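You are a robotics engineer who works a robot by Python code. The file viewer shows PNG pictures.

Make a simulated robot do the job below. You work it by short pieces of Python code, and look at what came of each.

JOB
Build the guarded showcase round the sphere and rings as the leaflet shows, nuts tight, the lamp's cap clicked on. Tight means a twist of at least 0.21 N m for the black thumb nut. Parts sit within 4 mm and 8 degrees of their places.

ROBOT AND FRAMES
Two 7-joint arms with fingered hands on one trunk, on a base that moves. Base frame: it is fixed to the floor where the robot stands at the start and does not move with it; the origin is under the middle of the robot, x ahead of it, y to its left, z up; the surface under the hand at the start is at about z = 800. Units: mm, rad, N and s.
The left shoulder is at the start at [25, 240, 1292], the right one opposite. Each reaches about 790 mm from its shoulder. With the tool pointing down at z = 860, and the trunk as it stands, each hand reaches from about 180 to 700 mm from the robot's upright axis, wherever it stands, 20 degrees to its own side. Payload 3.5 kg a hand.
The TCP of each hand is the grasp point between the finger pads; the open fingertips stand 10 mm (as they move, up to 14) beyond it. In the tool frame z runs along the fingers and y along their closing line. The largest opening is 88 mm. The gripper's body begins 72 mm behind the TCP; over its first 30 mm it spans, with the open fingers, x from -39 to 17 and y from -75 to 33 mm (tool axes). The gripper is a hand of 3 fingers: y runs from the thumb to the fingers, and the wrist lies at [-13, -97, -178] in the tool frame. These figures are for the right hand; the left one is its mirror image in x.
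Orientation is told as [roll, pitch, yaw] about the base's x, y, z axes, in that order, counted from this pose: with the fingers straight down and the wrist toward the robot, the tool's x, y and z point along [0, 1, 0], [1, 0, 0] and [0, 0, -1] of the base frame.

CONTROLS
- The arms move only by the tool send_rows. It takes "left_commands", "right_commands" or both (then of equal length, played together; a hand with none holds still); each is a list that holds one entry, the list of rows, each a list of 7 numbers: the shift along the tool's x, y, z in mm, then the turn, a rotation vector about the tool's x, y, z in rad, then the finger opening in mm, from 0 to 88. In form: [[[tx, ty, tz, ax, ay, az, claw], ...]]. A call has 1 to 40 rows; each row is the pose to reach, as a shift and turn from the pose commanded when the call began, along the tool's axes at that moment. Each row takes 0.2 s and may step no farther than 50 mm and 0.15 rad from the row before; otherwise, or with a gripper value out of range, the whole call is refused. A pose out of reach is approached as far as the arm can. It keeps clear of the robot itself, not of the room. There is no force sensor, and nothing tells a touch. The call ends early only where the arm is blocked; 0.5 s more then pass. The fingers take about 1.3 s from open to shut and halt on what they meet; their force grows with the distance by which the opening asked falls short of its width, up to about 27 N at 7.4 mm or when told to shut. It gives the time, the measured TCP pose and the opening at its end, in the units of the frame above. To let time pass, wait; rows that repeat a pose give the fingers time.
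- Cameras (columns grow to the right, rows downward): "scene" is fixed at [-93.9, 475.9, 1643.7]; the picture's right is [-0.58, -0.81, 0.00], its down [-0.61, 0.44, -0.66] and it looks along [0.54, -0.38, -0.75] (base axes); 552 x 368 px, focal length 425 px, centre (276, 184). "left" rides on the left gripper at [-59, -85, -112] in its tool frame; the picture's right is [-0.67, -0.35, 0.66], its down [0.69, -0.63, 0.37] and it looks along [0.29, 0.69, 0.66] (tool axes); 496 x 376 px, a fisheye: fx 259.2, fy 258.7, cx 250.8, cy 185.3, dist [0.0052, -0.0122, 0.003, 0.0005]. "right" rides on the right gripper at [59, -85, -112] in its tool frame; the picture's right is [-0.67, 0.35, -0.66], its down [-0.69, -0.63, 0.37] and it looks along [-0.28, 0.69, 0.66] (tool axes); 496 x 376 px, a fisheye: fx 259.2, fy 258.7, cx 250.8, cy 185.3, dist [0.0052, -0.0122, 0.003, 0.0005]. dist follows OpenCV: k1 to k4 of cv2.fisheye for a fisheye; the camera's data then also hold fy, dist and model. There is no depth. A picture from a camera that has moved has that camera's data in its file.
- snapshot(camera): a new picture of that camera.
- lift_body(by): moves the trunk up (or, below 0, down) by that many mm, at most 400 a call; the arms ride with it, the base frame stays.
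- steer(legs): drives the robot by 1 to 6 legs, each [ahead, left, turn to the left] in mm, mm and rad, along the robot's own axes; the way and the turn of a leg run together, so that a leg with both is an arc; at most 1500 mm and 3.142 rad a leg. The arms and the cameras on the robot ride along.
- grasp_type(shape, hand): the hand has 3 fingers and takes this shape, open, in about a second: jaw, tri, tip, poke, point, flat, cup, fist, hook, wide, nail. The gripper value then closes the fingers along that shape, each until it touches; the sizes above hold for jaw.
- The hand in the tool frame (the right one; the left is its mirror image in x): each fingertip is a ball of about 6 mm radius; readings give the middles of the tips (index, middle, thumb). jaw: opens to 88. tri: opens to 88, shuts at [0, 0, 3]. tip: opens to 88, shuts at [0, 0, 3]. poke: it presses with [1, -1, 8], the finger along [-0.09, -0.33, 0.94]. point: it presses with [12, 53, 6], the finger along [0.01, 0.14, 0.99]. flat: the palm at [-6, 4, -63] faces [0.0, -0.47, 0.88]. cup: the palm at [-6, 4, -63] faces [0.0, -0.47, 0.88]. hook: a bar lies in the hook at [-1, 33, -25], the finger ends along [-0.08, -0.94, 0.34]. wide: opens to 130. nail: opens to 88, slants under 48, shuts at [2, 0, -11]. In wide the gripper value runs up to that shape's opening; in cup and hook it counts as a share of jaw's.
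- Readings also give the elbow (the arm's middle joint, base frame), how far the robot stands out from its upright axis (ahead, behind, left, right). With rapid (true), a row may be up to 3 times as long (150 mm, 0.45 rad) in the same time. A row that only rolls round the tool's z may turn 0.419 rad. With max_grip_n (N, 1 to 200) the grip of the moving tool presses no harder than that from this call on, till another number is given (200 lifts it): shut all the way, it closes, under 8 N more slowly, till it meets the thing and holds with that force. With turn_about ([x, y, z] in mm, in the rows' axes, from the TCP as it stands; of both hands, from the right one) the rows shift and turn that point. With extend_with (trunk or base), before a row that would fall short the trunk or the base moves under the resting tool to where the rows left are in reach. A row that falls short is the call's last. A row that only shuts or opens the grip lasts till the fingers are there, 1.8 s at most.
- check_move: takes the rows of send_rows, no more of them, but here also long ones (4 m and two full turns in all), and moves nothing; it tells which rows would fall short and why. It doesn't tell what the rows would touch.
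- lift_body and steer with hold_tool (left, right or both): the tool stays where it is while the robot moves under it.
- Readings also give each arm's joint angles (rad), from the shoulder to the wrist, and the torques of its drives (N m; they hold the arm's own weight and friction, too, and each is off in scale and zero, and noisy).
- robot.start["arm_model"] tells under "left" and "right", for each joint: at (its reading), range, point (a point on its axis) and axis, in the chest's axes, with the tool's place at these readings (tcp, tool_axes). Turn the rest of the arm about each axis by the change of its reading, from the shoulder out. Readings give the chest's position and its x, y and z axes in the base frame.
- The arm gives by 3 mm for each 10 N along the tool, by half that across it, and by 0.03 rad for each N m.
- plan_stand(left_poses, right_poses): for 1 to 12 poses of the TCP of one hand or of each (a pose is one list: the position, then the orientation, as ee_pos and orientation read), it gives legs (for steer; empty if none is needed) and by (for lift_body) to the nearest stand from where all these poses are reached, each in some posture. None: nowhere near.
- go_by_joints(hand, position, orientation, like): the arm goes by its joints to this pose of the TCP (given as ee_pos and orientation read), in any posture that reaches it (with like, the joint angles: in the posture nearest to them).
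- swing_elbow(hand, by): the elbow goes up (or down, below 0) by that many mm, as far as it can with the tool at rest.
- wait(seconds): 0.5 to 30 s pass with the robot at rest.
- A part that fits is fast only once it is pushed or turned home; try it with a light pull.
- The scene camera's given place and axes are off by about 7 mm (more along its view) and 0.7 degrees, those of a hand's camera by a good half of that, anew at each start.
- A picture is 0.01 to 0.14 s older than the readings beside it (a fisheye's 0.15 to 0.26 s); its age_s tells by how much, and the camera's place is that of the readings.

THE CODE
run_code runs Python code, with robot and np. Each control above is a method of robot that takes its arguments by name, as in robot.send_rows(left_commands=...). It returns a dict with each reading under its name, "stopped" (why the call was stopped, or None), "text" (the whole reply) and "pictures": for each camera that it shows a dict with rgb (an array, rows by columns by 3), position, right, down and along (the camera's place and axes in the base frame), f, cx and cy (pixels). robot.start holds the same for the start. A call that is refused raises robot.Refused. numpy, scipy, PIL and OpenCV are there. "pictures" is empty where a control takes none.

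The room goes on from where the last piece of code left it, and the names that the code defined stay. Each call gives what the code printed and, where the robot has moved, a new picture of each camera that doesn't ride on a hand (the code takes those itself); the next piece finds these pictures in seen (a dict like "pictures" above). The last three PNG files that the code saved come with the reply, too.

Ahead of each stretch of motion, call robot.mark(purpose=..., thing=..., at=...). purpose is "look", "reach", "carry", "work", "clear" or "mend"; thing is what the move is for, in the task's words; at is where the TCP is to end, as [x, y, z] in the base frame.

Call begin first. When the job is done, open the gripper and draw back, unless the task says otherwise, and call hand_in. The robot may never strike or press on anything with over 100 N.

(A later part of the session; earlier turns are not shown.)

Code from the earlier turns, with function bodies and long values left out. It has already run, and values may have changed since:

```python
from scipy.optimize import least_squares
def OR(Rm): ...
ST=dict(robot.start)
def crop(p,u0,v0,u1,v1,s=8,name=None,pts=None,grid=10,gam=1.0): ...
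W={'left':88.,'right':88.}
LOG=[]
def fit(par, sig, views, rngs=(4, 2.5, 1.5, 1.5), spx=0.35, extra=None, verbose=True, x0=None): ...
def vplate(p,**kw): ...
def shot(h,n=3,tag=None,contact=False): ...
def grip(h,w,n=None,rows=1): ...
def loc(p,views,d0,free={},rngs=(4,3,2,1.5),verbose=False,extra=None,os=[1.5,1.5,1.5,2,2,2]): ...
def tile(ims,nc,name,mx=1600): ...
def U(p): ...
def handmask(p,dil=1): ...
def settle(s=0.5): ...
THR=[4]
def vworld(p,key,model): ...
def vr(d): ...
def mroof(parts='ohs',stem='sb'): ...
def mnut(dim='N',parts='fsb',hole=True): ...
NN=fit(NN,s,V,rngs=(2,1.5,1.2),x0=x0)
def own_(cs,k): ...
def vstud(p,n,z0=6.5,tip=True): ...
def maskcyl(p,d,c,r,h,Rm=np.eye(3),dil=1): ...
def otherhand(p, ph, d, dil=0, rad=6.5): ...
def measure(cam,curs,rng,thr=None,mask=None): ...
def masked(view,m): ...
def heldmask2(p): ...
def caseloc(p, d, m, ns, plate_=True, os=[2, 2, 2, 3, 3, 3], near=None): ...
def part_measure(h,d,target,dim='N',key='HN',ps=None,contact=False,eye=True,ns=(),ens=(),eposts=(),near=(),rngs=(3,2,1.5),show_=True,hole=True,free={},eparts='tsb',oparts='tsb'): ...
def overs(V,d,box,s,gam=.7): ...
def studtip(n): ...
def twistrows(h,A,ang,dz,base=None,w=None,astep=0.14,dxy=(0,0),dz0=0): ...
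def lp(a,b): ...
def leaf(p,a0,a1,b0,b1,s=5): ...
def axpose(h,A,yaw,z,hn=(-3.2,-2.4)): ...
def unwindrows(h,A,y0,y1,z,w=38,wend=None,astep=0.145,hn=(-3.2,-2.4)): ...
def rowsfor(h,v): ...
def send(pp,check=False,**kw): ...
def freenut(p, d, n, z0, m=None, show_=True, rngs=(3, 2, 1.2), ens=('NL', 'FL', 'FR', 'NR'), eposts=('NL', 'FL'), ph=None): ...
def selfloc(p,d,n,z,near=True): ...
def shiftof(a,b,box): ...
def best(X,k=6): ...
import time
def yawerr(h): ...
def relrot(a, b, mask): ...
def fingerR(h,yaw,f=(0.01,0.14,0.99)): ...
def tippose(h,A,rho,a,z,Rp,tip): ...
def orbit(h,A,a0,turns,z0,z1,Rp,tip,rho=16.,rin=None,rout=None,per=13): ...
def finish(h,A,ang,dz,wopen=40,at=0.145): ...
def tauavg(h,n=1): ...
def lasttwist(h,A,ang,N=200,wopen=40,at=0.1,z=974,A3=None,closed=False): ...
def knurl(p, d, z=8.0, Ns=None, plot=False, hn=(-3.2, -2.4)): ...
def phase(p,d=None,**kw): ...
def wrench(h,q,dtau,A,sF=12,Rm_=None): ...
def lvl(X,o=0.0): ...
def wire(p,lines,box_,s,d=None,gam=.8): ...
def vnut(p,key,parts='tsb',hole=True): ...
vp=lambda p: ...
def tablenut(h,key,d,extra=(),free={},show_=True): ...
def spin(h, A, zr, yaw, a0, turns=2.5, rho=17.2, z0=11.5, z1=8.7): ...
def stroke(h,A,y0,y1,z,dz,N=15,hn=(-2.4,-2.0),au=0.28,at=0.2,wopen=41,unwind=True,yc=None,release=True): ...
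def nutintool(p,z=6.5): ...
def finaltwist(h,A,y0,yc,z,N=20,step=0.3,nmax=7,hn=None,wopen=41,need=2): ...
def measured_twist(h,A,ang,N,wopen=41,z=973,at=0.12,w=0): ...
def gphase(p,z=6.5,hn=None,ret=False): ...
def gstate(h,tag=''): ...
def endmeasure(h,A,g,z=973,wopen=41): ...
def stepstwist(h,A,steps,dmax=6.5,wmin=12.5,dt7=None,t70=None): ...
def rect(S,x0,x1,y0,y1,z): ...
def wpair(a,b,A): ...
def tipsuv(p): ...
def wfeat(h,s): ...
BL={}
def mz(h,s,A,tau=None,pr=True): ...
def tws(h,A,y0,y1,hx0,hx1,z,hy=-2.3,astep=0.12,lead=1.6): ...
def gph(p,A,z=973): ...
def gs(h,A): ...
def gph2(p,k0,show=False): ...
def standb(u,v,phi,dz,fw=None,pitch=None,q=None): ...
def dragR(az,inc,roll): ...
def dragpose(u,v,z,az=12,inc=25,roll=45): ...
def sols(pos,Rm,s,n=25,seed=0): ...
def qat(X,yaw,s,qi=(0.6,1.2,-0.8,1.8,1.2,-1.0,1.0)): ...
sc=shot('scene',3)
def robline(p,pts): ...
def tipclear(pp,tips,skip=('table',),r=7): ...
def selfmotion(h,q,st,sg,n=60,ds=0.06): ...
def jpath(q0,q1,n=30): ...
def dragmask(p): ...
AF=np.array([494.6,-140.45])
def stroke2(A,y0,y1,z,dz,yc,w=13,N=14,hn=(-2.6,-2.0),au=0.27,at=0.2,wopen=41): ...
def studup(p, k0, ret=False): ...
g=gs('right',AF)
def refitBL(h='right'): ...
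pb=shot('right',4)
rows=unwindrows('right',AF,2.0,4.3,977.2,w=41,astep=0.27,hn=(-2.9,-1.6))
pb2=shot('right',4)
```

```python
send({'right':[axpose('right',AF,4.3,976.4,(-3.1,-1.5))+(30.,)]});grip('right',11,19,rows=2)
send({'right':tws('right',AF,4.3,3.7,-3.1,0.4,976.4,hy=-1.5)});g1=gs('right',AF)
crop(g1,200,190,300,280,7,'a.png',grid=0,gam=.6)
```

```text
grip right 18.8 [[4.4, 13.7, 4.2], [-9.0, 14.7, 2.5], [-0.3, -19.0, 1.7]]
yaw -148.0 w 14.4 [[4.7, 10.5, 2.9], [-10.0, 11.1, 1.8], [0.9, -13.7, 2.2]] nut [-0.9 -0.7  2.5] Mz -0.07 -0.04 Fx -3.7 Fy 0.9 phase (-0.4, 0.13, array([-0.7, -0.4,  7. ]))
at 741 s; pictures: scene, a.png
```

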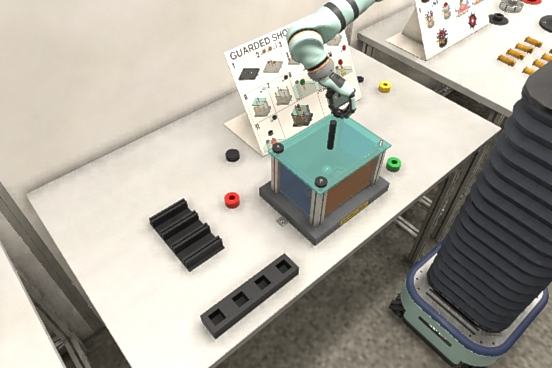

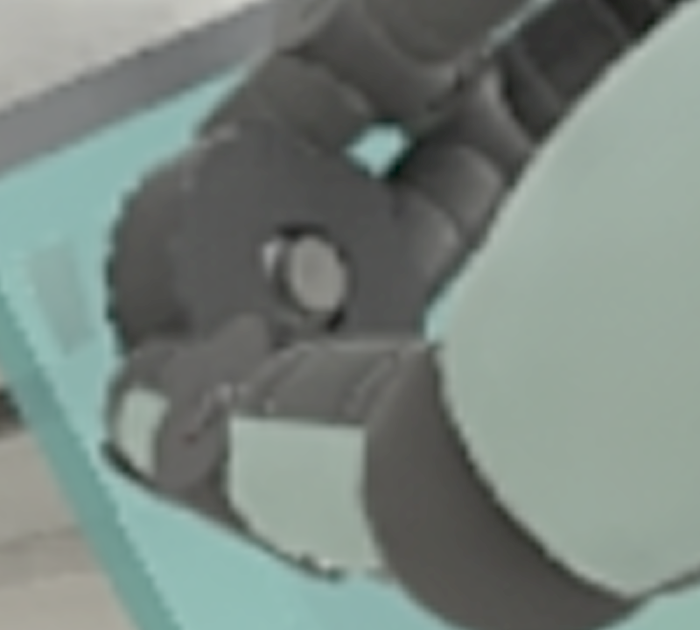

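```python
rows=[axpose('right',AF,3.7,977.2,(-1.5,-1.5))+(15.,),axpose('right',AF,3.7,977.4,(-3.2,-1.5))+(15.,),axpose('right',AF,3.7,977.4,(-3.2,-1.5))+(15.,)]
W['right']=15.;rows+=tws('right',AF,3.7,3.15,-3.2,0.0,977.4,hy=-1.5,lead=1.0)
send({'right':rows});g2=gs('right',AF)
tile([crop(x,200,190,300,280,7,grid=0,gam=.6) for x in (g1,g2)],2,'a.png')
```

```text
yaw -179.5 w 17.3 [[5.8, 12.2, 2.8], [-8.7, 12.3, 2.6], [-0.8, -15.5, 2.0]] nut [ 0.1 -1.   3.5] Mz -0.01 -0.04 Fx -1.3 Fy 2.4 phase (-0.8, 0.13, array([ 0.8, -1.4,  7.8]))
at 744 s; pictures: scene, a.png
```

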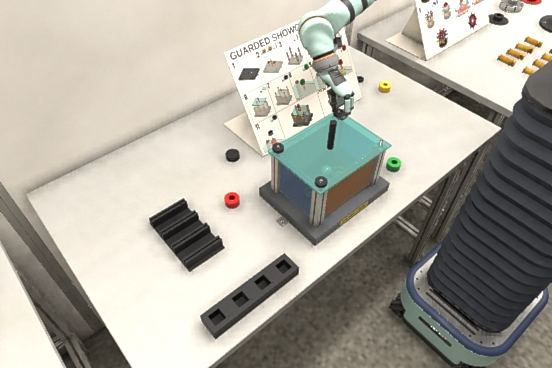

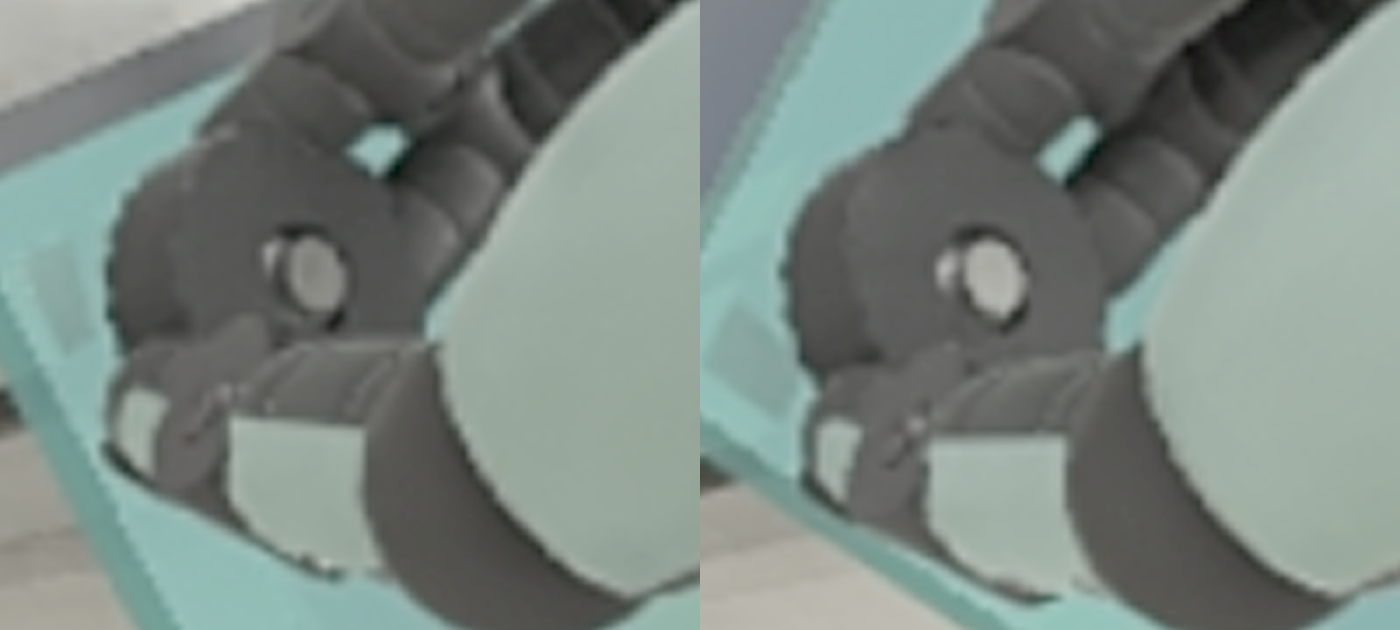

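```python
send({'right':tws('right',AF,3.15,2.6,0.0,-2.8,977.4,hy=-1.5,lead=2.0)});g3=gs('right',AF)
print(studup(g3,(-2.5,-1.4,7.5)))
tile([crop(x,200,190,300,280,7,grid=0,gam=.6) for x in (g2,g3)],2,'a.png')
```

```text
yaw 149.0 w 15.1 [[5.0, 11.7, 3.6], [-9.0, 13.5, 3.4], [-0.3, -16.5, 2.6]] nut [-3.5  0.1  4.6] Mz -0.03 -0.02 Fx 0.7 Fy 2.1 phase (1.1, 0.13, array([-2.8, -0.2,  9.1]))
(0.7, array([-2.6, -0.5,  8.7]))
at 746 s; pictures: scene, a.png
```

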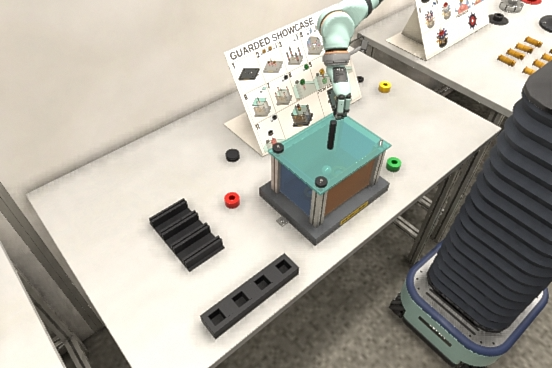

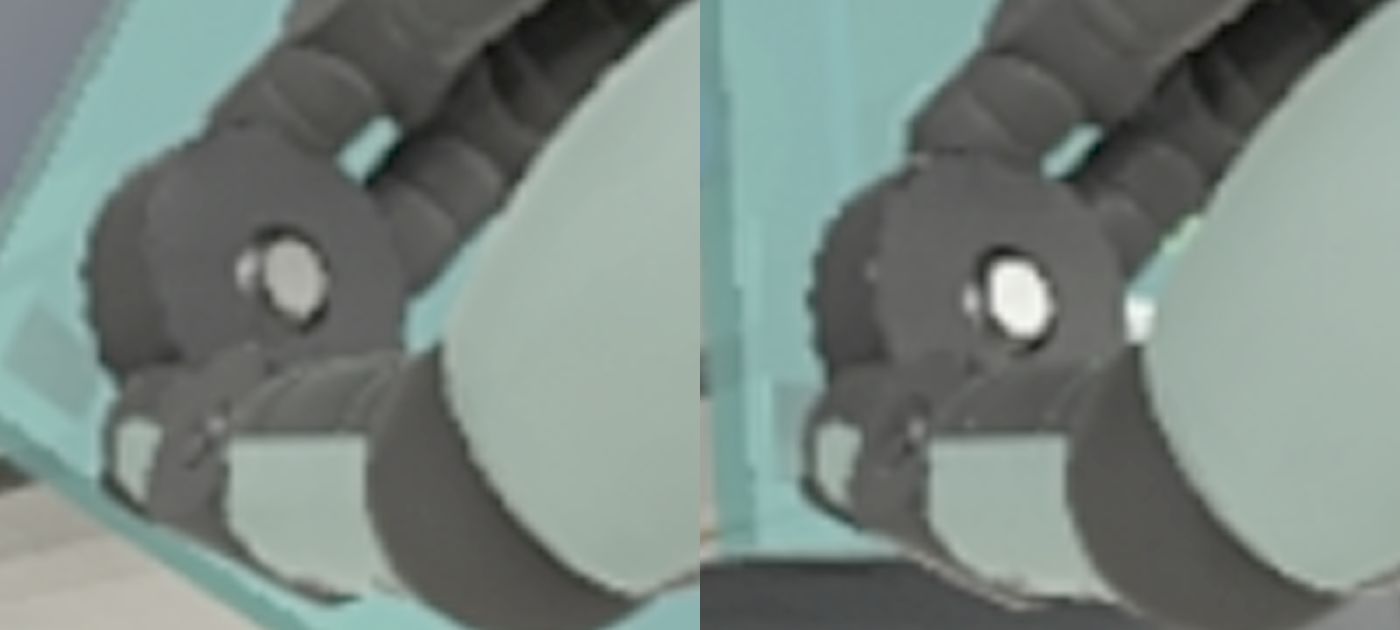

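```python
send({'right':tws('right',AF,2.6,2.0,-2.8,-2.0,976.6,hy=-1.2,lead=1.0)});g4=gs('right',AF)
print(studup(g4,(-2.5,-1.0,7.5)))
tile([crop(x,200,190,300,280,7,grid=0,gam=.6) for x in (g3,g4)],2,'a.png')
```

```text
yaw 114.6 w 17.1 [[5.7, 12.4, 3.1], [-10.4, 13.2, 3.0], [-1.4, -17.1, 2.1]] nut [-0.8  0.5  3. ] Mz -0.15 -0.1 Fx 0.7 Fy 4.1 phase (-3.4, 0.09, array([-1.2,  0.5,  7.6]))
(2.0, array([-2.1, -1.5,  8. ]))
at 749 s; pictures: scene, a.png
```

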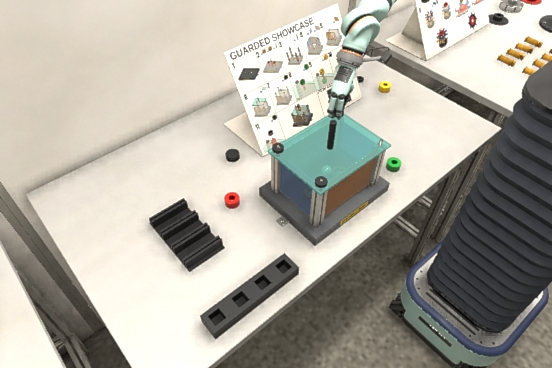

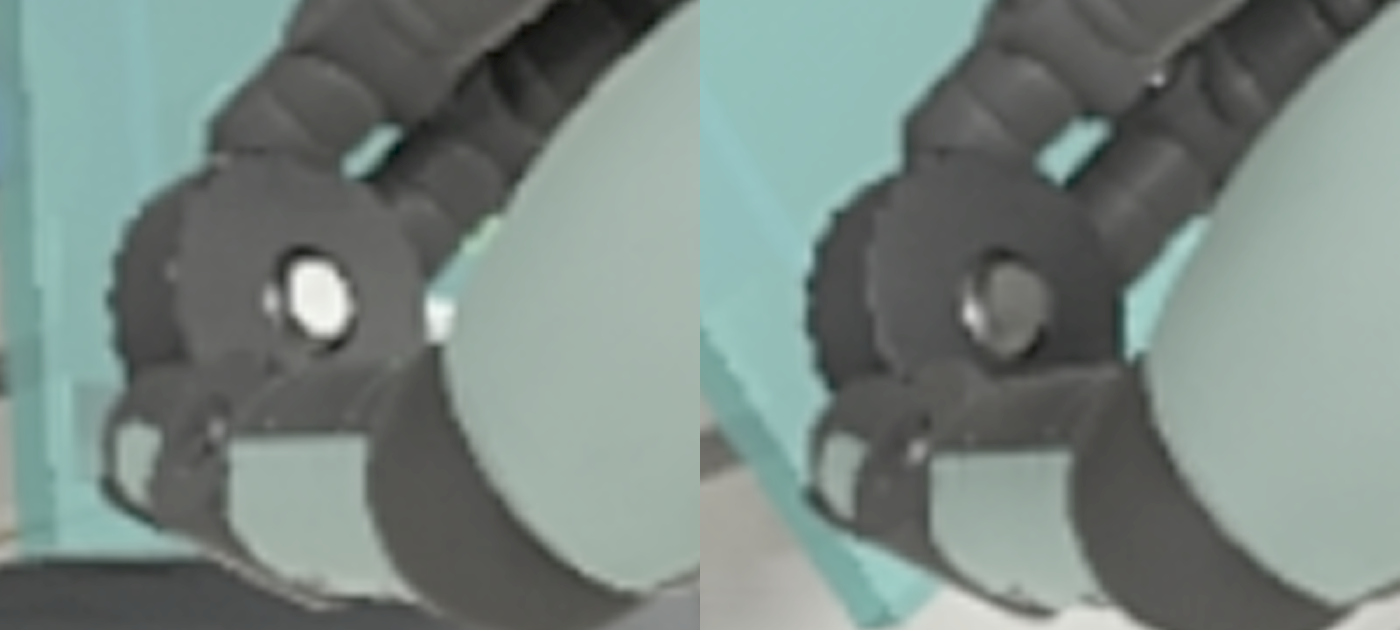

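```python
grip('right',41,200);time.sleep(.3);pb=shot('right',4);print(phase(pb,hn=(-2,-.5),z=7),mz('right',ST,AF)[0])
rows=unwindrows('right',AF,2.0,3.6,977.3,w=41,wend=34,astep=0.25,hn=(-3.2,-1.5));send({'right':rows},rapid=True)
grip('right',12,16,rows=2);g0=gs('right',AF)
send({'right':tws('right',AF,3.6,3.15,-3.2,0.6,977.3,hy=-1.5,lead=1.3)});g1=gs('right',AF)
tile([crop(x,200,190,300,280,7,grid=0,gam=.6) for x in (g0,g1)],2,'a.png')
```

```text
grip right 40.6 [[4.7, 25.8, 2.7], [-10.3, 25.4, 3.4], [0.2, -28.5, 1.8]]
(1.5, 0.15) -0.0009522820700249642
grip right 21.4 [[5.8, 15.1, 1.9], [-8.2, 15.8, 2.2], [-1.1, -18.2, 2.0]]
yaw -153.7 w 21.0 [[5.8, 15.1, 1.9], [-8.2, 15.8, 2.2], [-1.1, -18.2, 2.0]] nut [-3.3  1.2  3. ] Mz 0.01 -0.02 Fx 0.4 Fy 4.3 phase (-1.6, 0.03, array([-2.9,  2.3,  5.1]))
yaw -179.5 w 21.3 [[5.8, 15.1, 1.9], [-9.1, 14.5, 1.5], [-0.8, -18.2, 2.2]] nut [-1.   1.5  4.2] Mz -0.06 -0.09 Fx -3.1 Fy 4.8 phase (0.6, 0.11, array([ 0. , -0.1,  8.4]))
at 756 s; pictures: scene, a.png
```

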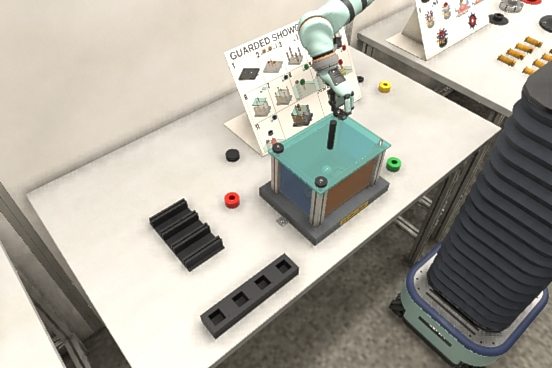

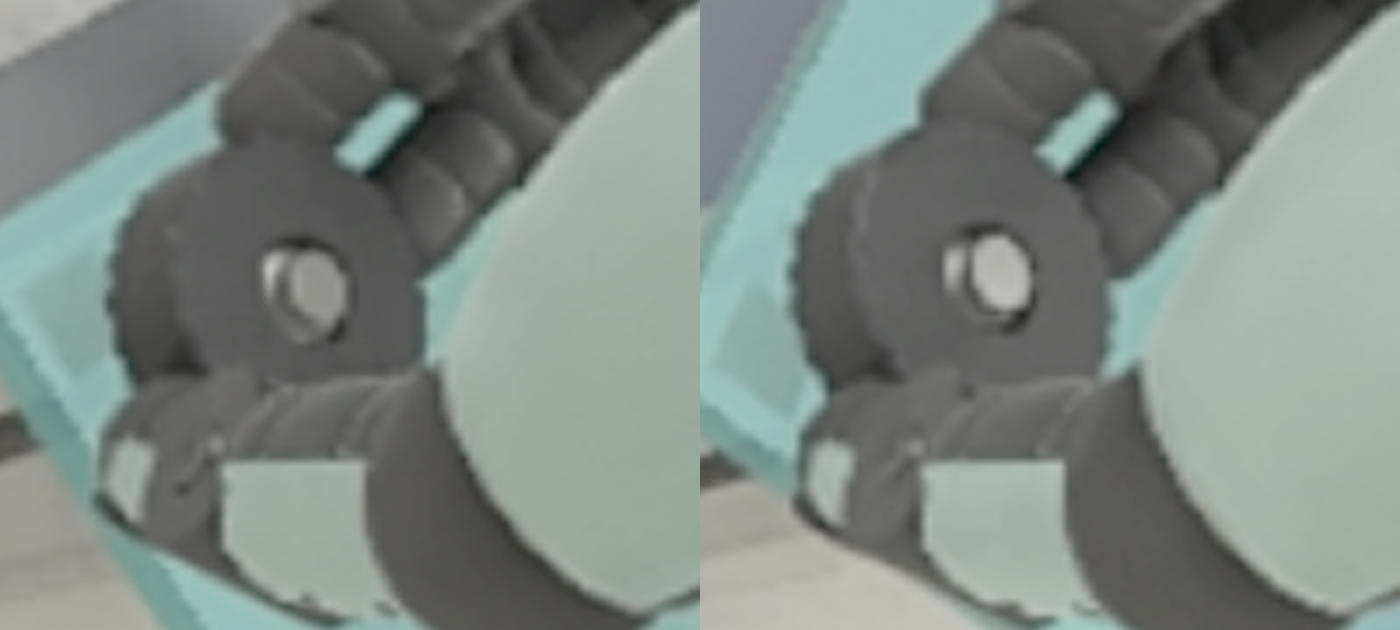

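```python
rows=[axpose('right',AF,3.15,977.3,(hx,hy))+(12.,) for hx,hy in((-1.5,0.5),(-2.5,2.2))]+tws('right',AF,3.15,2.72,-2.5,2.0,977.3,hy=2.2,lead=1.3)
send({'right':rows});g2=gs('right',AF)
tile([crop(x,200,190,300,280,7,grid=0,gam=.6) for x in (g1,g2)],2,'a.png')
```

```text
yaw 155.8 w 21.8 [[5.8, 15.7, 2.7], [-9.1, 15.5, 1.7], [-0.2, -16.7, 1.8]] nut [-0.2  2.7  3.6] Mz -0.17 -0.1 Fx -4.2 Fy 2.7 phase (-6.0, 0.11, array([0.1, 0.8, 8.2]))
at 758 s; pictures: scene, a.png
```

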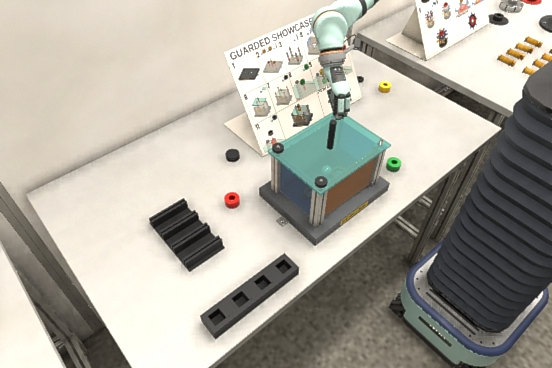

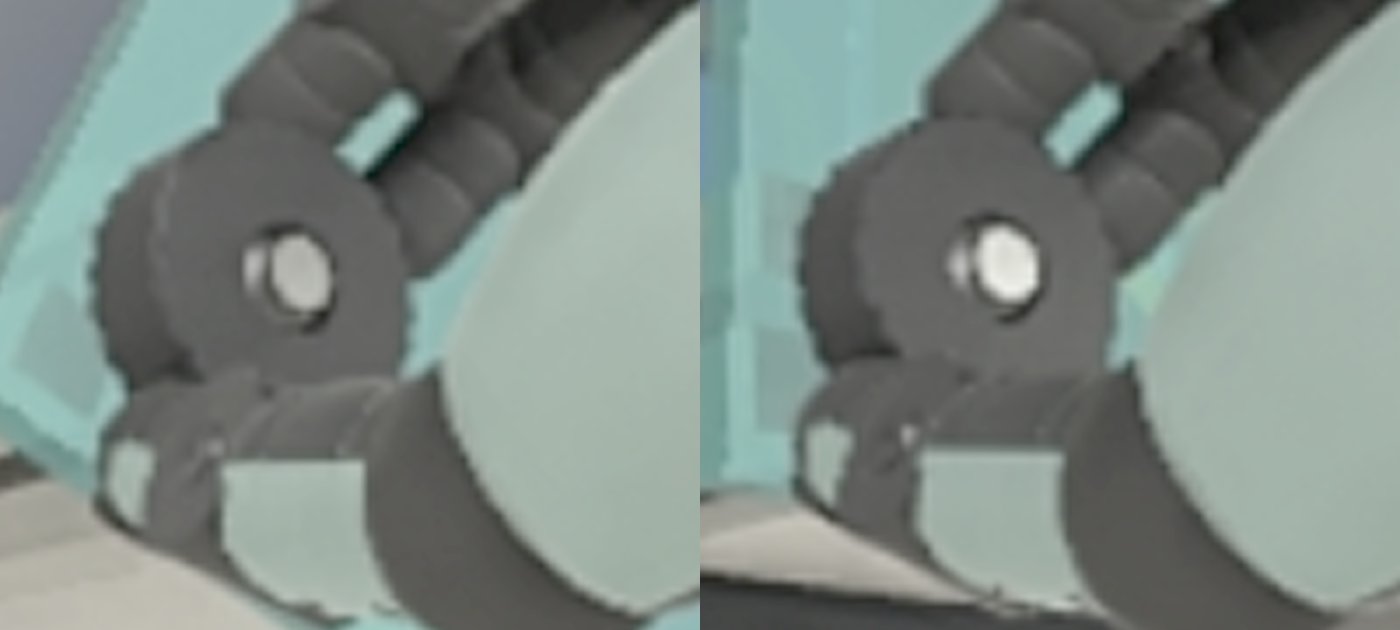

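```python
send({'right':tws('right',AF,2.72,2.1,2.0,-0.8,977.3,hy=2.2,lead=1.0)});g3=gs('right',AF)
tile([crop(x,200,190,300,280,7,grid=0,gam=.6) for x in (g2,g3)],2,'a.png')
```

```text
yaw 120.3 w 21.5 [[6.0, 13.6, 3.4], [-9.7, 17.2, 3.0], [-3.2, -17.6, 2.9]] nut [-1.9  2.7  4.7] Mz -0.13 -0.15 Fx -1.9 Fy 2.2 phase (-6.8, 0.12, array([-2.6,  0.5,  8.5]))
at 761 s; pictures: scene, a.png
```

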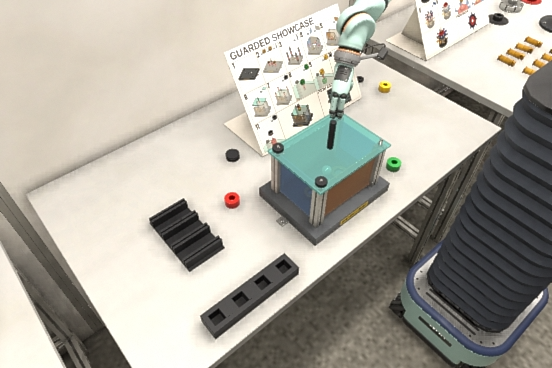

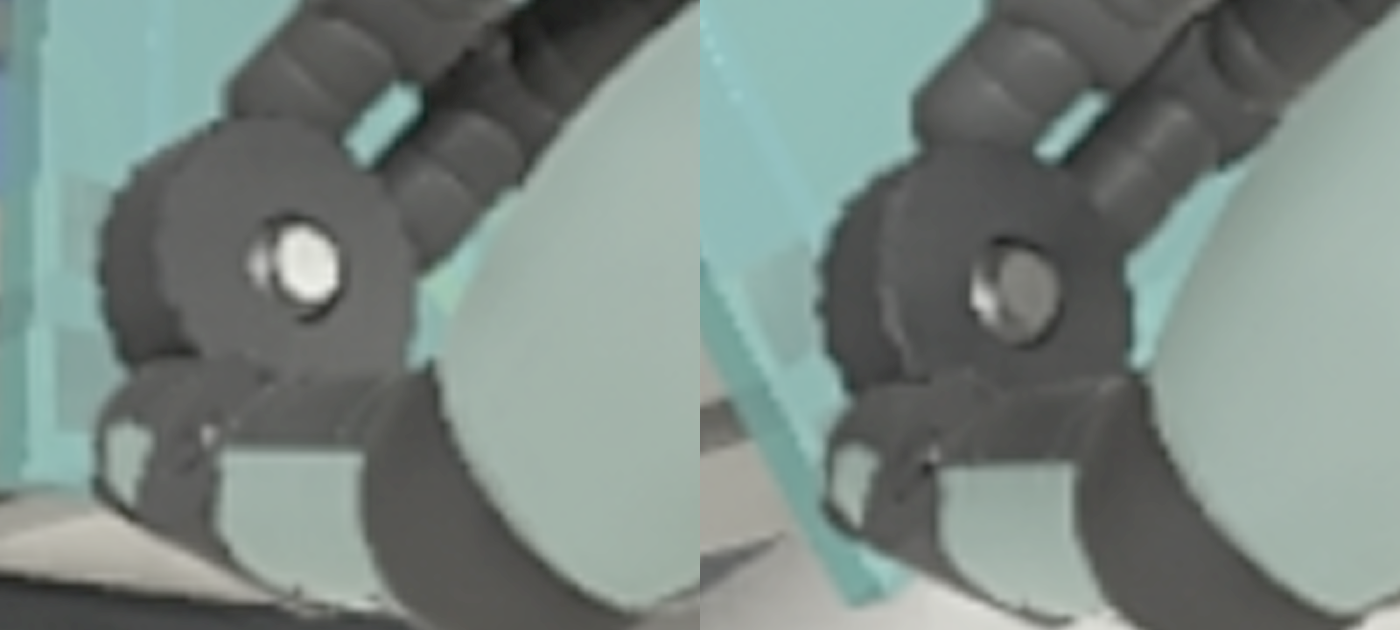

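```python
grip('right',41,200);time.sleep(.3);pb=shot('right',4);print(phase(pb,hn=(-1,0),z=7),mz('right',ST,AF)[0])
rows=unwindrows('right',AF,2.1,3.7,977.3,w=41,wend=34,astep=0.25,hn=(-3.4,0.6));send({'right':rows},rapid=True)
grip('right',11,19,rows=2);g0=gs('right',AF)
send({'right':tws('right',AF,3.7,3.25,-3.4,1.0,977.3,hy=1.0,lead=1.3)});g1=gs('right',AF)
tile([crop(x,200,190,300,280,7,grid=0,gam=.6) for x in (g0,g1)],2,'a.png')
```

```text
grip right 40.7 [[5.4, 25.9, 3.0], [-10.1, 26.6, 2.6], [-0.1, -26.7, 2.2]]
(-6.5, 0.15) 0.02600031970788038
grip right 19.9 [[5.3, 14.7, 2.9], [-8.8, 14.1, 3.0], [-0.6, -18.5, 2.4]]
yaw -148.0 w 19.1 [[6.0, 14.4, 3.2], [-10.5, 13.9, 2.9], [-0.6, -18.5, 2.4]] nut [-3.1  1.2  4.3] Mz -0.02 -0.01 Fx 0.8 Fy 3.2 phase (0.6, 0.03, array([-1.1, -0. ,  7.5]))
yaw -173.8 w 18.6 [[6.8, 13.7, 2.9], [-9.2, 14.1, 1.9], [-1.8, -17.6, 1.9]] nut [-1.5  2.4  3.8] Mz -0.16 -0.18 Fx -5.4 Fy 3.4 phase (None, array([-3.1,  3.8,  8. ]))
at 768 s; pictures: scene, a.png
```

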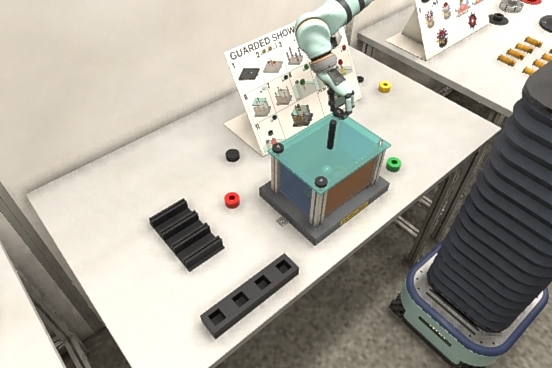

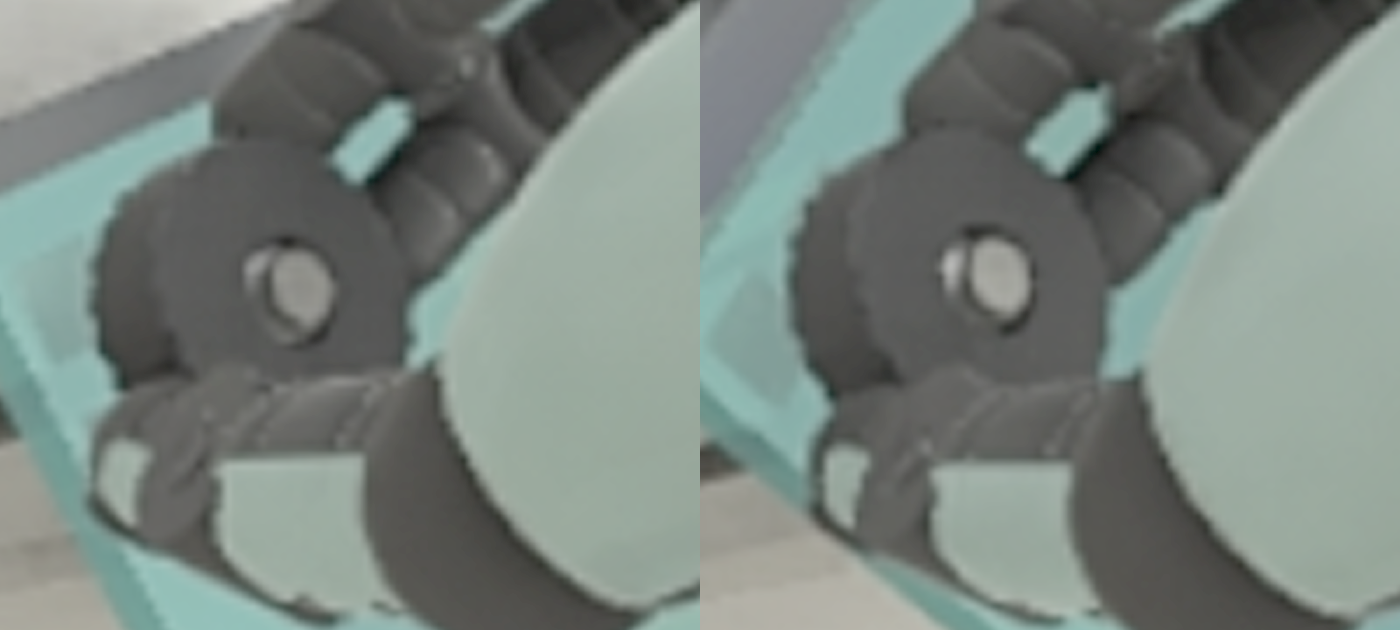

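```python
print(gph2(g1,(-0.5,0,8)))
send({'right':tws('right',AF,3.25,2.85,1.0,1.0,977.2,hy=1.6,lead=1.3)});g2=gs('right',AF);print(gph2(g2,(-1,0,8)))
tile([crop(x,200,190,300,280,7,grid=0,gam=.6) for x in (g1,g2)],2,'a.png')
```

```text
(-7.1, 0.11, 100, array([ 0.1, -0.7,  8.4]))
yaw 163.3 w 18.6 [[6.1, 12.5, 2.8], [-8.7, 15.1, 2.2], [5.2, -16.3, 2.0]] nut [-2.   1.8  4.8] Mz -0.34 -0.28 Fx -6.4 Fy 2.6 phase (-3.0, 0.13, array([-1.7, -0.2,  8.8]))
(-3.2, 0.12, 99, array([-1.6, -0.6,  8.4]))
at 770 s; pictures: scene, a.png
```

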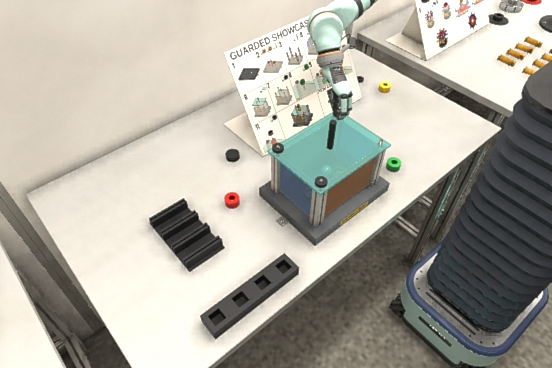

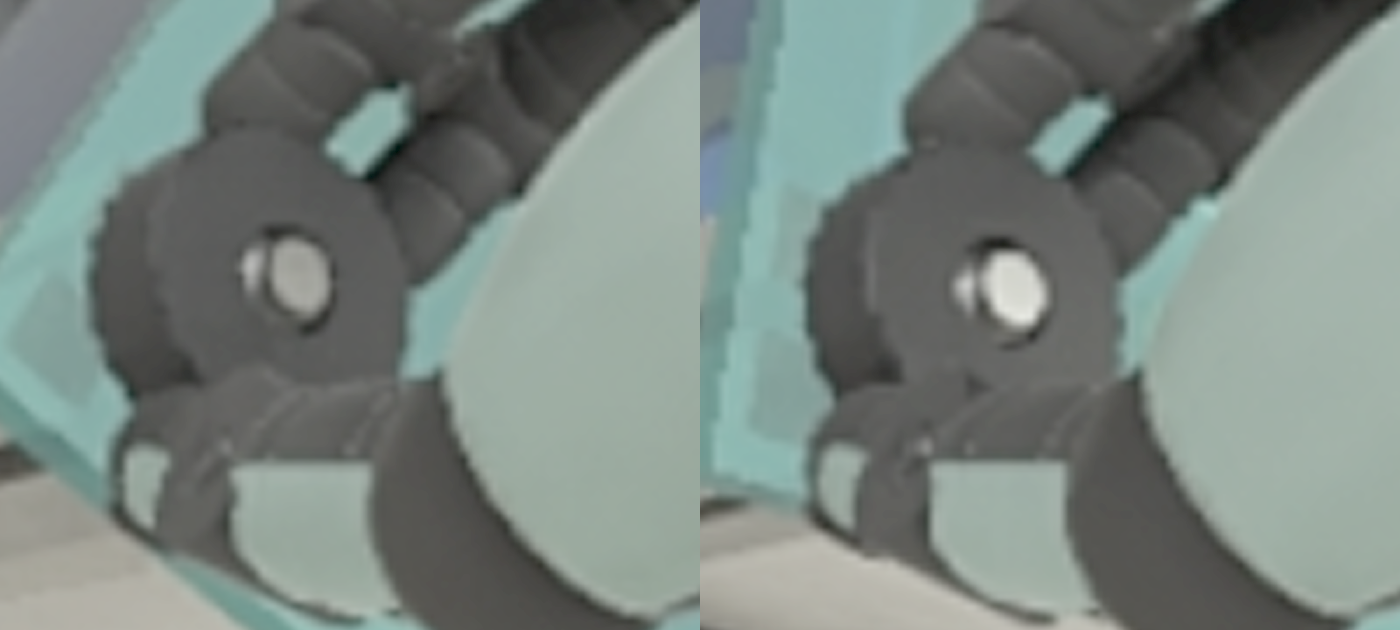

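```python
send({'right':tws('right',AF,2.85,2.68,1.0,4.4,977.1,hy=2.2,astep=0.06,lead=1.3)});g3=gs('right',AF);print(gph2(g3,(-1.3,-.3,8.3)))
tile([crop(x,200,190,300,280,7,grid=0,gam=.6) for x in (g2,g3)],2,'a.png')
```

```text
yaw 153.6 w 9.1 [[5.0, 7.4, 2.8], [-9.0, 10.0, 3.2], [11.2, 0.1, -1.9]] nut [-1.8 -3.7  7.8] Mz 0.02 0.04 Fx -12.4 Fy -6.7 phase (None, array([-2.2, -2.4, 11.5]))
(None, array([-0.8, -0.1,  8.8]))
at 772 s; pictures: scene, a.png
```

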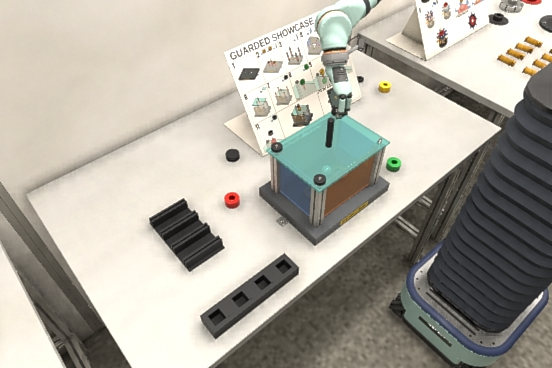

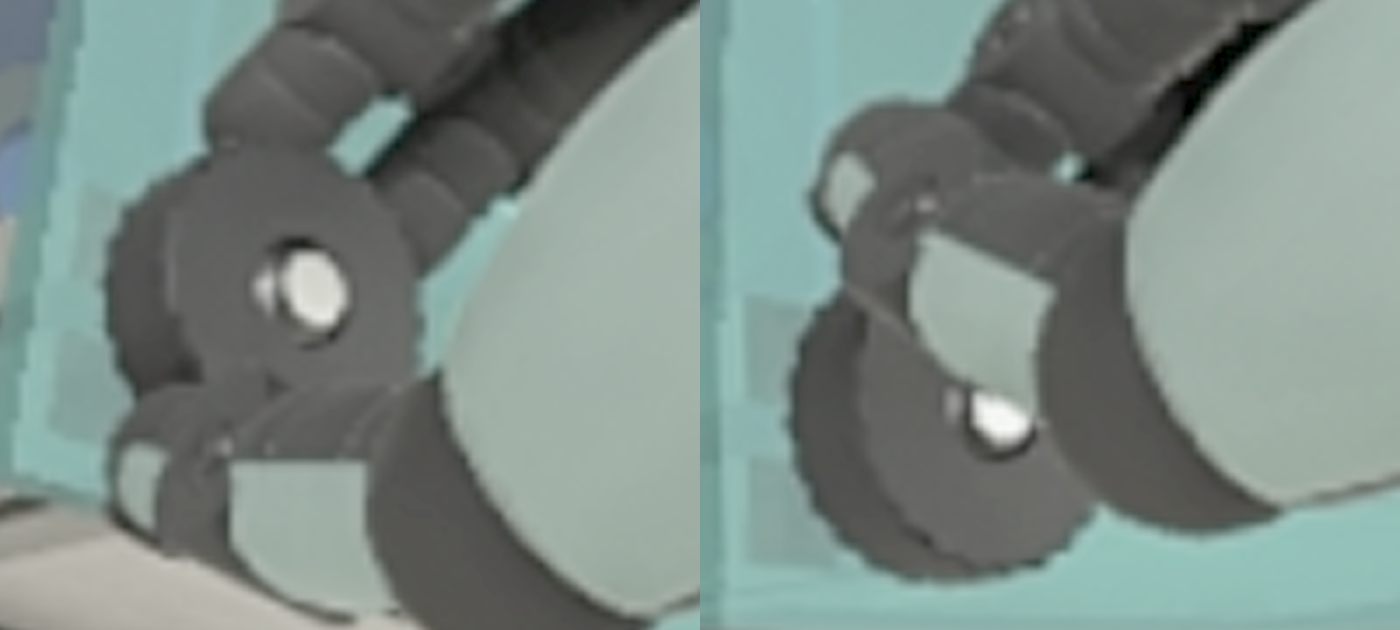

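```python
robot.mark(purpose='mend',thing='far-right thumb nut',at=[495,-140,992])
rows=[axpose('right',AF,2.68,z,(hx,hy))+(w,) for hx,hy,z,w in((0,-3,977.5,11.),(-4,-8,979,11.),(-6,-11,985,11.),(-6,-11,992,11.),(-5,-9,994,24.),(-4,-6,994,41.),(-3.4,-3,994,41.),(-3.4,-1,994,41.))]
send({'right':rows},max_grip_n=200);settle();print(ST['right_fingertips'],ST['right_width'])
pb=shot('right',4);print(studup(pb,(-3,-2,24)),phase(pb,hn=(-3,-2),z=24),mz('right',ST,AF)[0])
d_,V_=selfloc(pb,NN,'FR',-9.6)
tile([crop(pb,170,190,290,290,6,grid=0,gam=.6),overs(V_,d_,(0,0,496,376),1.6)],2,'a.png')
```

```text
[[5.2, 26.1, 4.1], [-8.9, 25.6, 2.9], [-0.3, -26.8, 3.5]] 38.9
(2.1, array([-4.7, -4.1, 25.3])) (-1.7, 0.11) -0.04886684984698384
pos-cmd [-1.72 -2.81  0.64] rot-cmd [14.8 -6.5  0.9] tau [6.5, 12.45, 5.41, 1.02, 0.19, 0.0, 0.12] q [0.258, 1.309, -0.536, 1.466, -1.463, 1.112, 1.618]
at 775 s; pictures: scene, a.png
```

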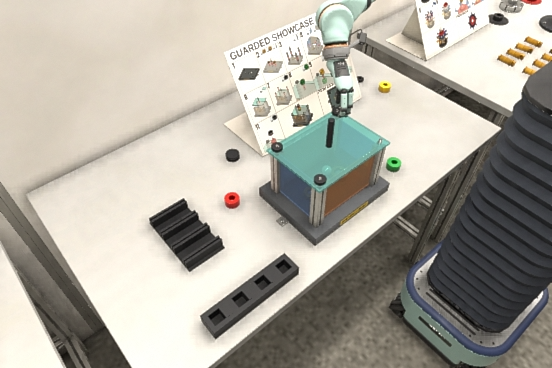

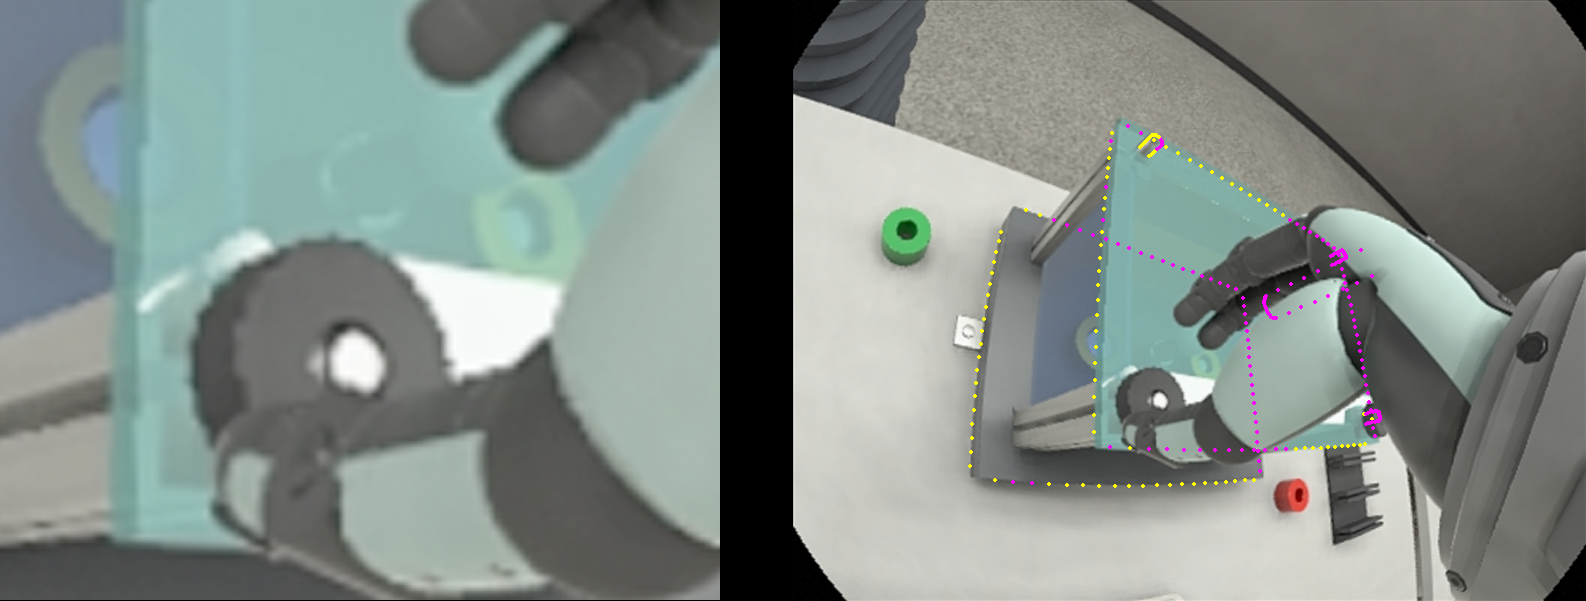

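```python
sc2=shot('scene',6)
a=crop(sc,250,90,410,250,5,grid=0);b=crop(sc2,250,90,410,250,5,grid=0);tile([a,b],2,'a.png')
def roofloc(ps,d,free=dict(RF=[5,5,1.5],RF_a=[8,8,20]),hand=True,os=[3,3,3,5,5,8]):
    d=dict(d);d['_c']=np.array(d['RF']);THR[0]=3;V=[]
    for p in ps:
        if p['h']!='scene':
            handmask(p);m=p['mask'].copy();LOG[p['id']]['mask']=np.zeros_like(m)
        else:m=np.zeros(p['rgb'].shape[:2],bool)
        V+=[masked(vworld(p,'RF',mroof('os','sb')),m),masked(vplate(p,pegs='',centre=False,holes=()),m)]
    d=loc(ps,V,d,free=free,os=os,rngs=(4,3,2,1.5,1.2),verbose=True);THR[0]=4
    print('roof - plate centre (uv)',np.round(U(d['RF']-d['B'])[:2],2));return d,V
dR,V_=roofloc([pb],NN);overs(V_,dR,(100,50,400,340),4).save('b.png')
```

```text
n/med px [(53, 0.16), (40, 0.15)]
  RF [420.02 -44.58 963.04] ± [0.52 0.5  0.54]
  RF_a [  8.65  -1.8  -10.26] ± [3.45 4.11 1.88]
  o406 [-0.78  0.43 -0.38  0.2  -0.26  0.06] ± [1.08 0.87 0.91 2.9  3.47 1.42]
roof - plate centre (uv) [1.76 3.25]
at 775 s; pictures: a.png, b.png
```

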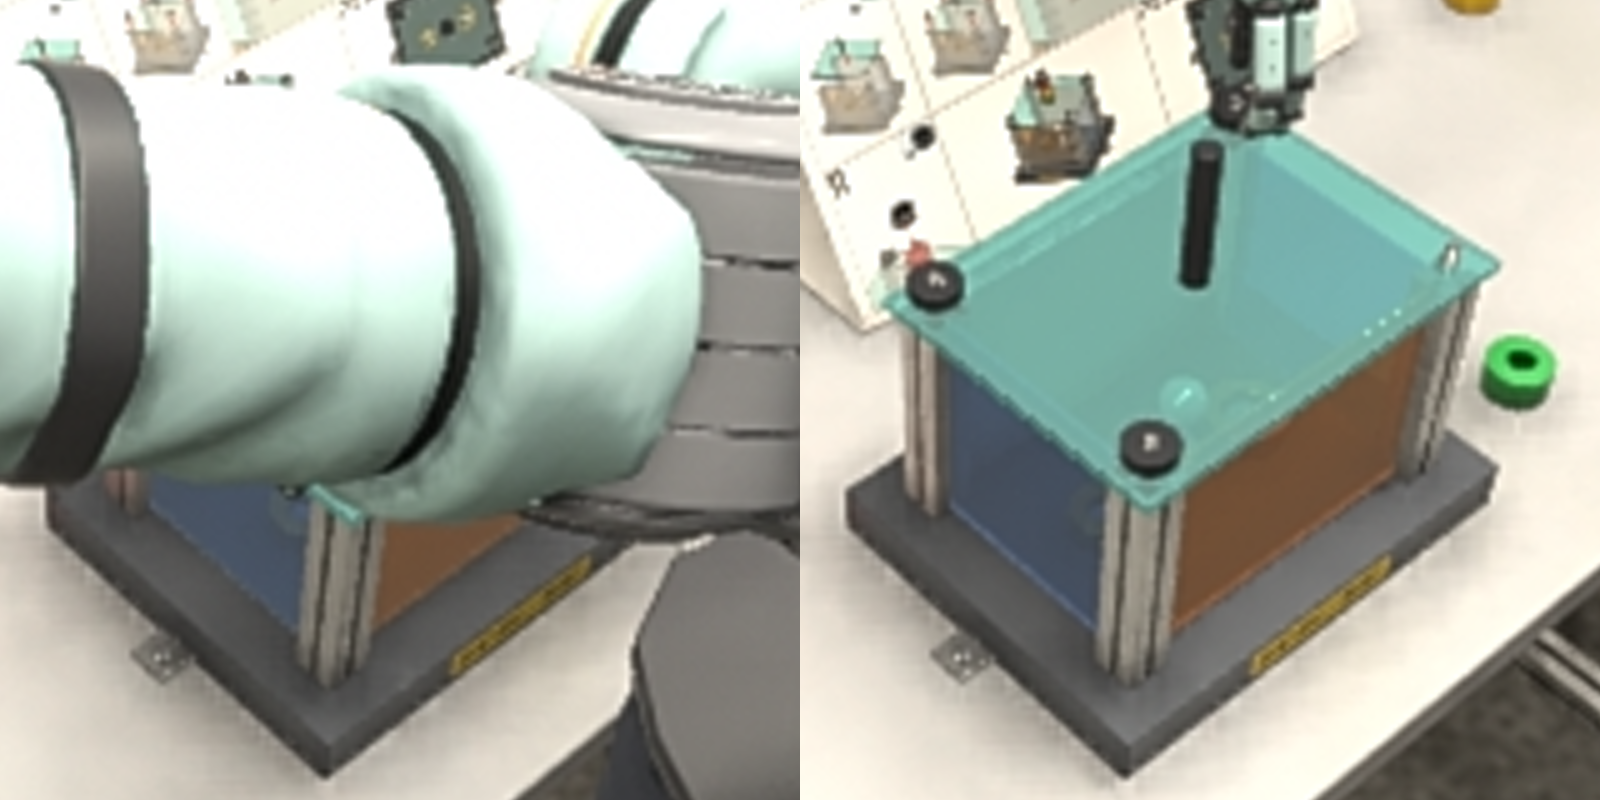

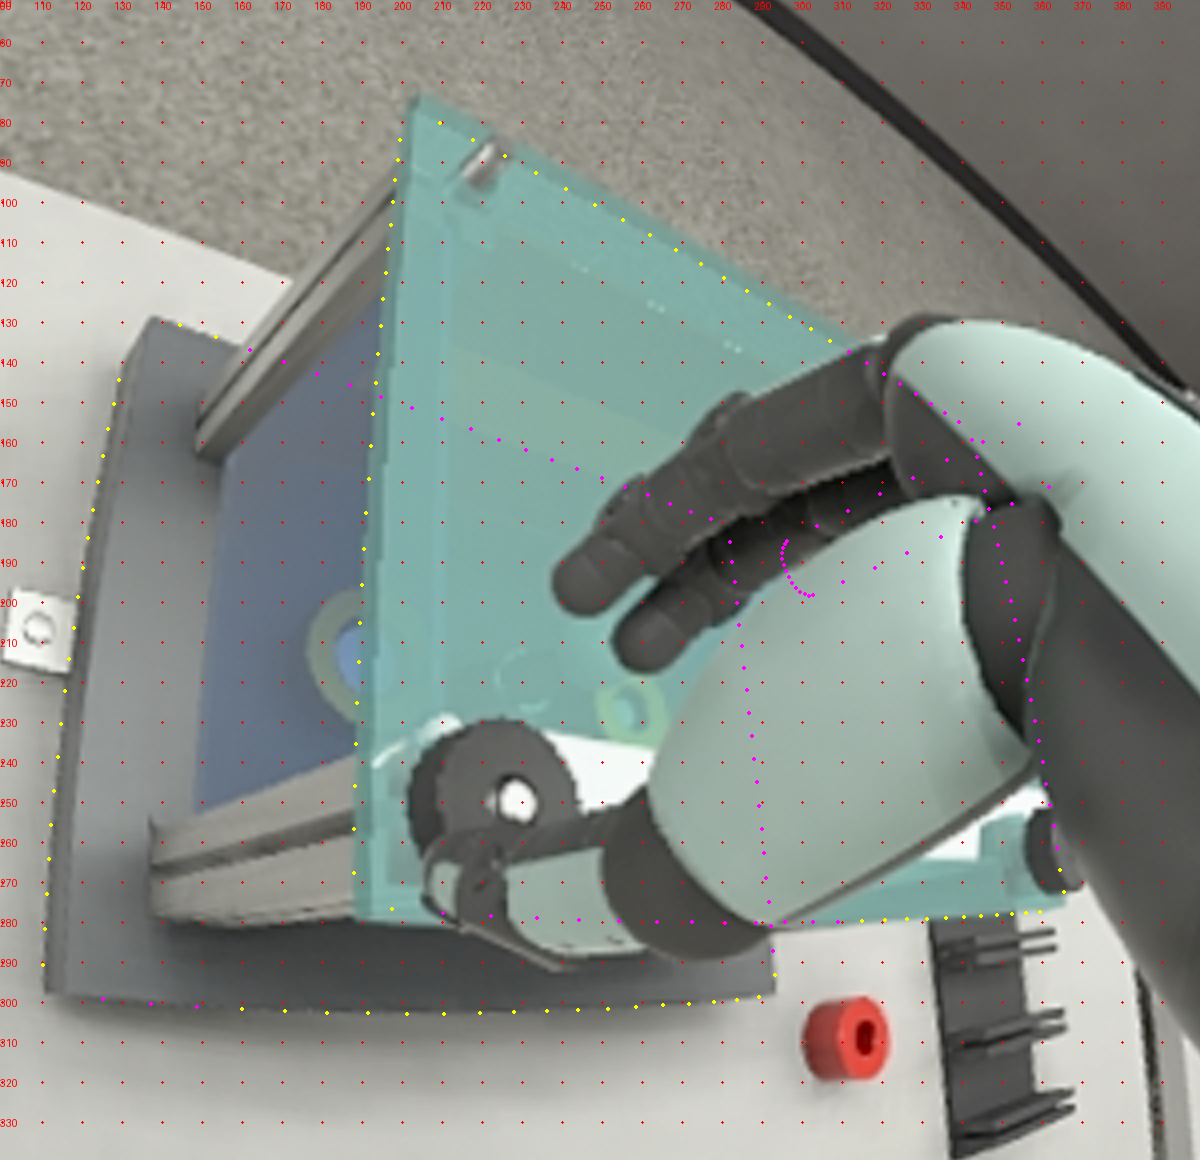

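```python
sids=[p['id'] for p in LOG if p['h']=='scene'];print(sids[-14:])
def sceneroof(p,d0=None,verbose=False,show_=None,m=None):
    d=dict(d0 or NN);d['RF']=np.array([d['RF'][0],d['RF'][1],965.]);d['_c']=np.array(d['RF']);THR[0]=3
    m=np.zeros(p['rgb'].shape[:2],bool) if m is None else m
    V=[masked(vworld(p,'RF',mroof('os','sb')),m)]
    d=fit(d,dict(RF=[5,5,.01],RF_a=[.01,.01,20]),V,rngs=(3,2,1.5,1.0),verbose=verbose);THR[0]=4
    if show_:overs(V,d,(255,95,405,215),8).save(show_)
    return np.round(U(d['RF']-d['B'])[:2],2),round(float(d['RF_a'][2]),1),d
print(sceneroof(sc2,show_='a.png')[:2])
def fromseen():
    s=dict(sc2);s['rgb']=seen['scene']['rgb'];return s
def nutworld(p,k0):
    K=studup(p,k0)[1];return np.round(p['tcp']+p['Rt']@K,1),K
for i,k0 in ((388,(-2.4,-2,8.5)),):pass
for p in LOG[384:]:
    if p['h']=='right' and p['st']['right_width']>35:
        k0=p['Rt'].T@(np.r_[AF+[1.5,-.5],969.6]-p['tcp']);print(p['id'],round(OR(p['Rt'])[2],2),nutworld(p,k0))
```

```text
[31, 35, 37, 39, 41, 43, 47, 54, 57, 152, 185, 190, 365, 407]
(array([ 7.71, -3.94]), 11.7)
384 2.06 (array([ 494.9, -138.9,  971.1]), array([-3.3, -1.2,  6.5]))
386 2.01 (array([ 495.1, -140.1,  970.9]), array([-4.2, -0.9,  8.3]))
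388 2.0 (array([ 494.8, -139.4,  970.2]), array([-2.4, -0.2,  8.3]))
390 2.0 (array([ 494.9, -139.9,  969.5]), array([-2.5, -0.9,  8. ]))
391 -1.98 (array([ 495.5, -141.2,  969.7]), array([-2.5, -1.8,  9. ]))
396 2.0 (array([ 496. , -140.3,  969.2]), array([-2.9, -2.2,  7.9]))
401 2.1 (array([ 497.6, -141.6,  968.9]), array([-2.2, -0.3,  9. ]))
406 2.68 (array([ 498.4, -141.7,  968.9]), array([-4.6, -4.3, 25. ]))
at 775 s; pictures: a.png
```

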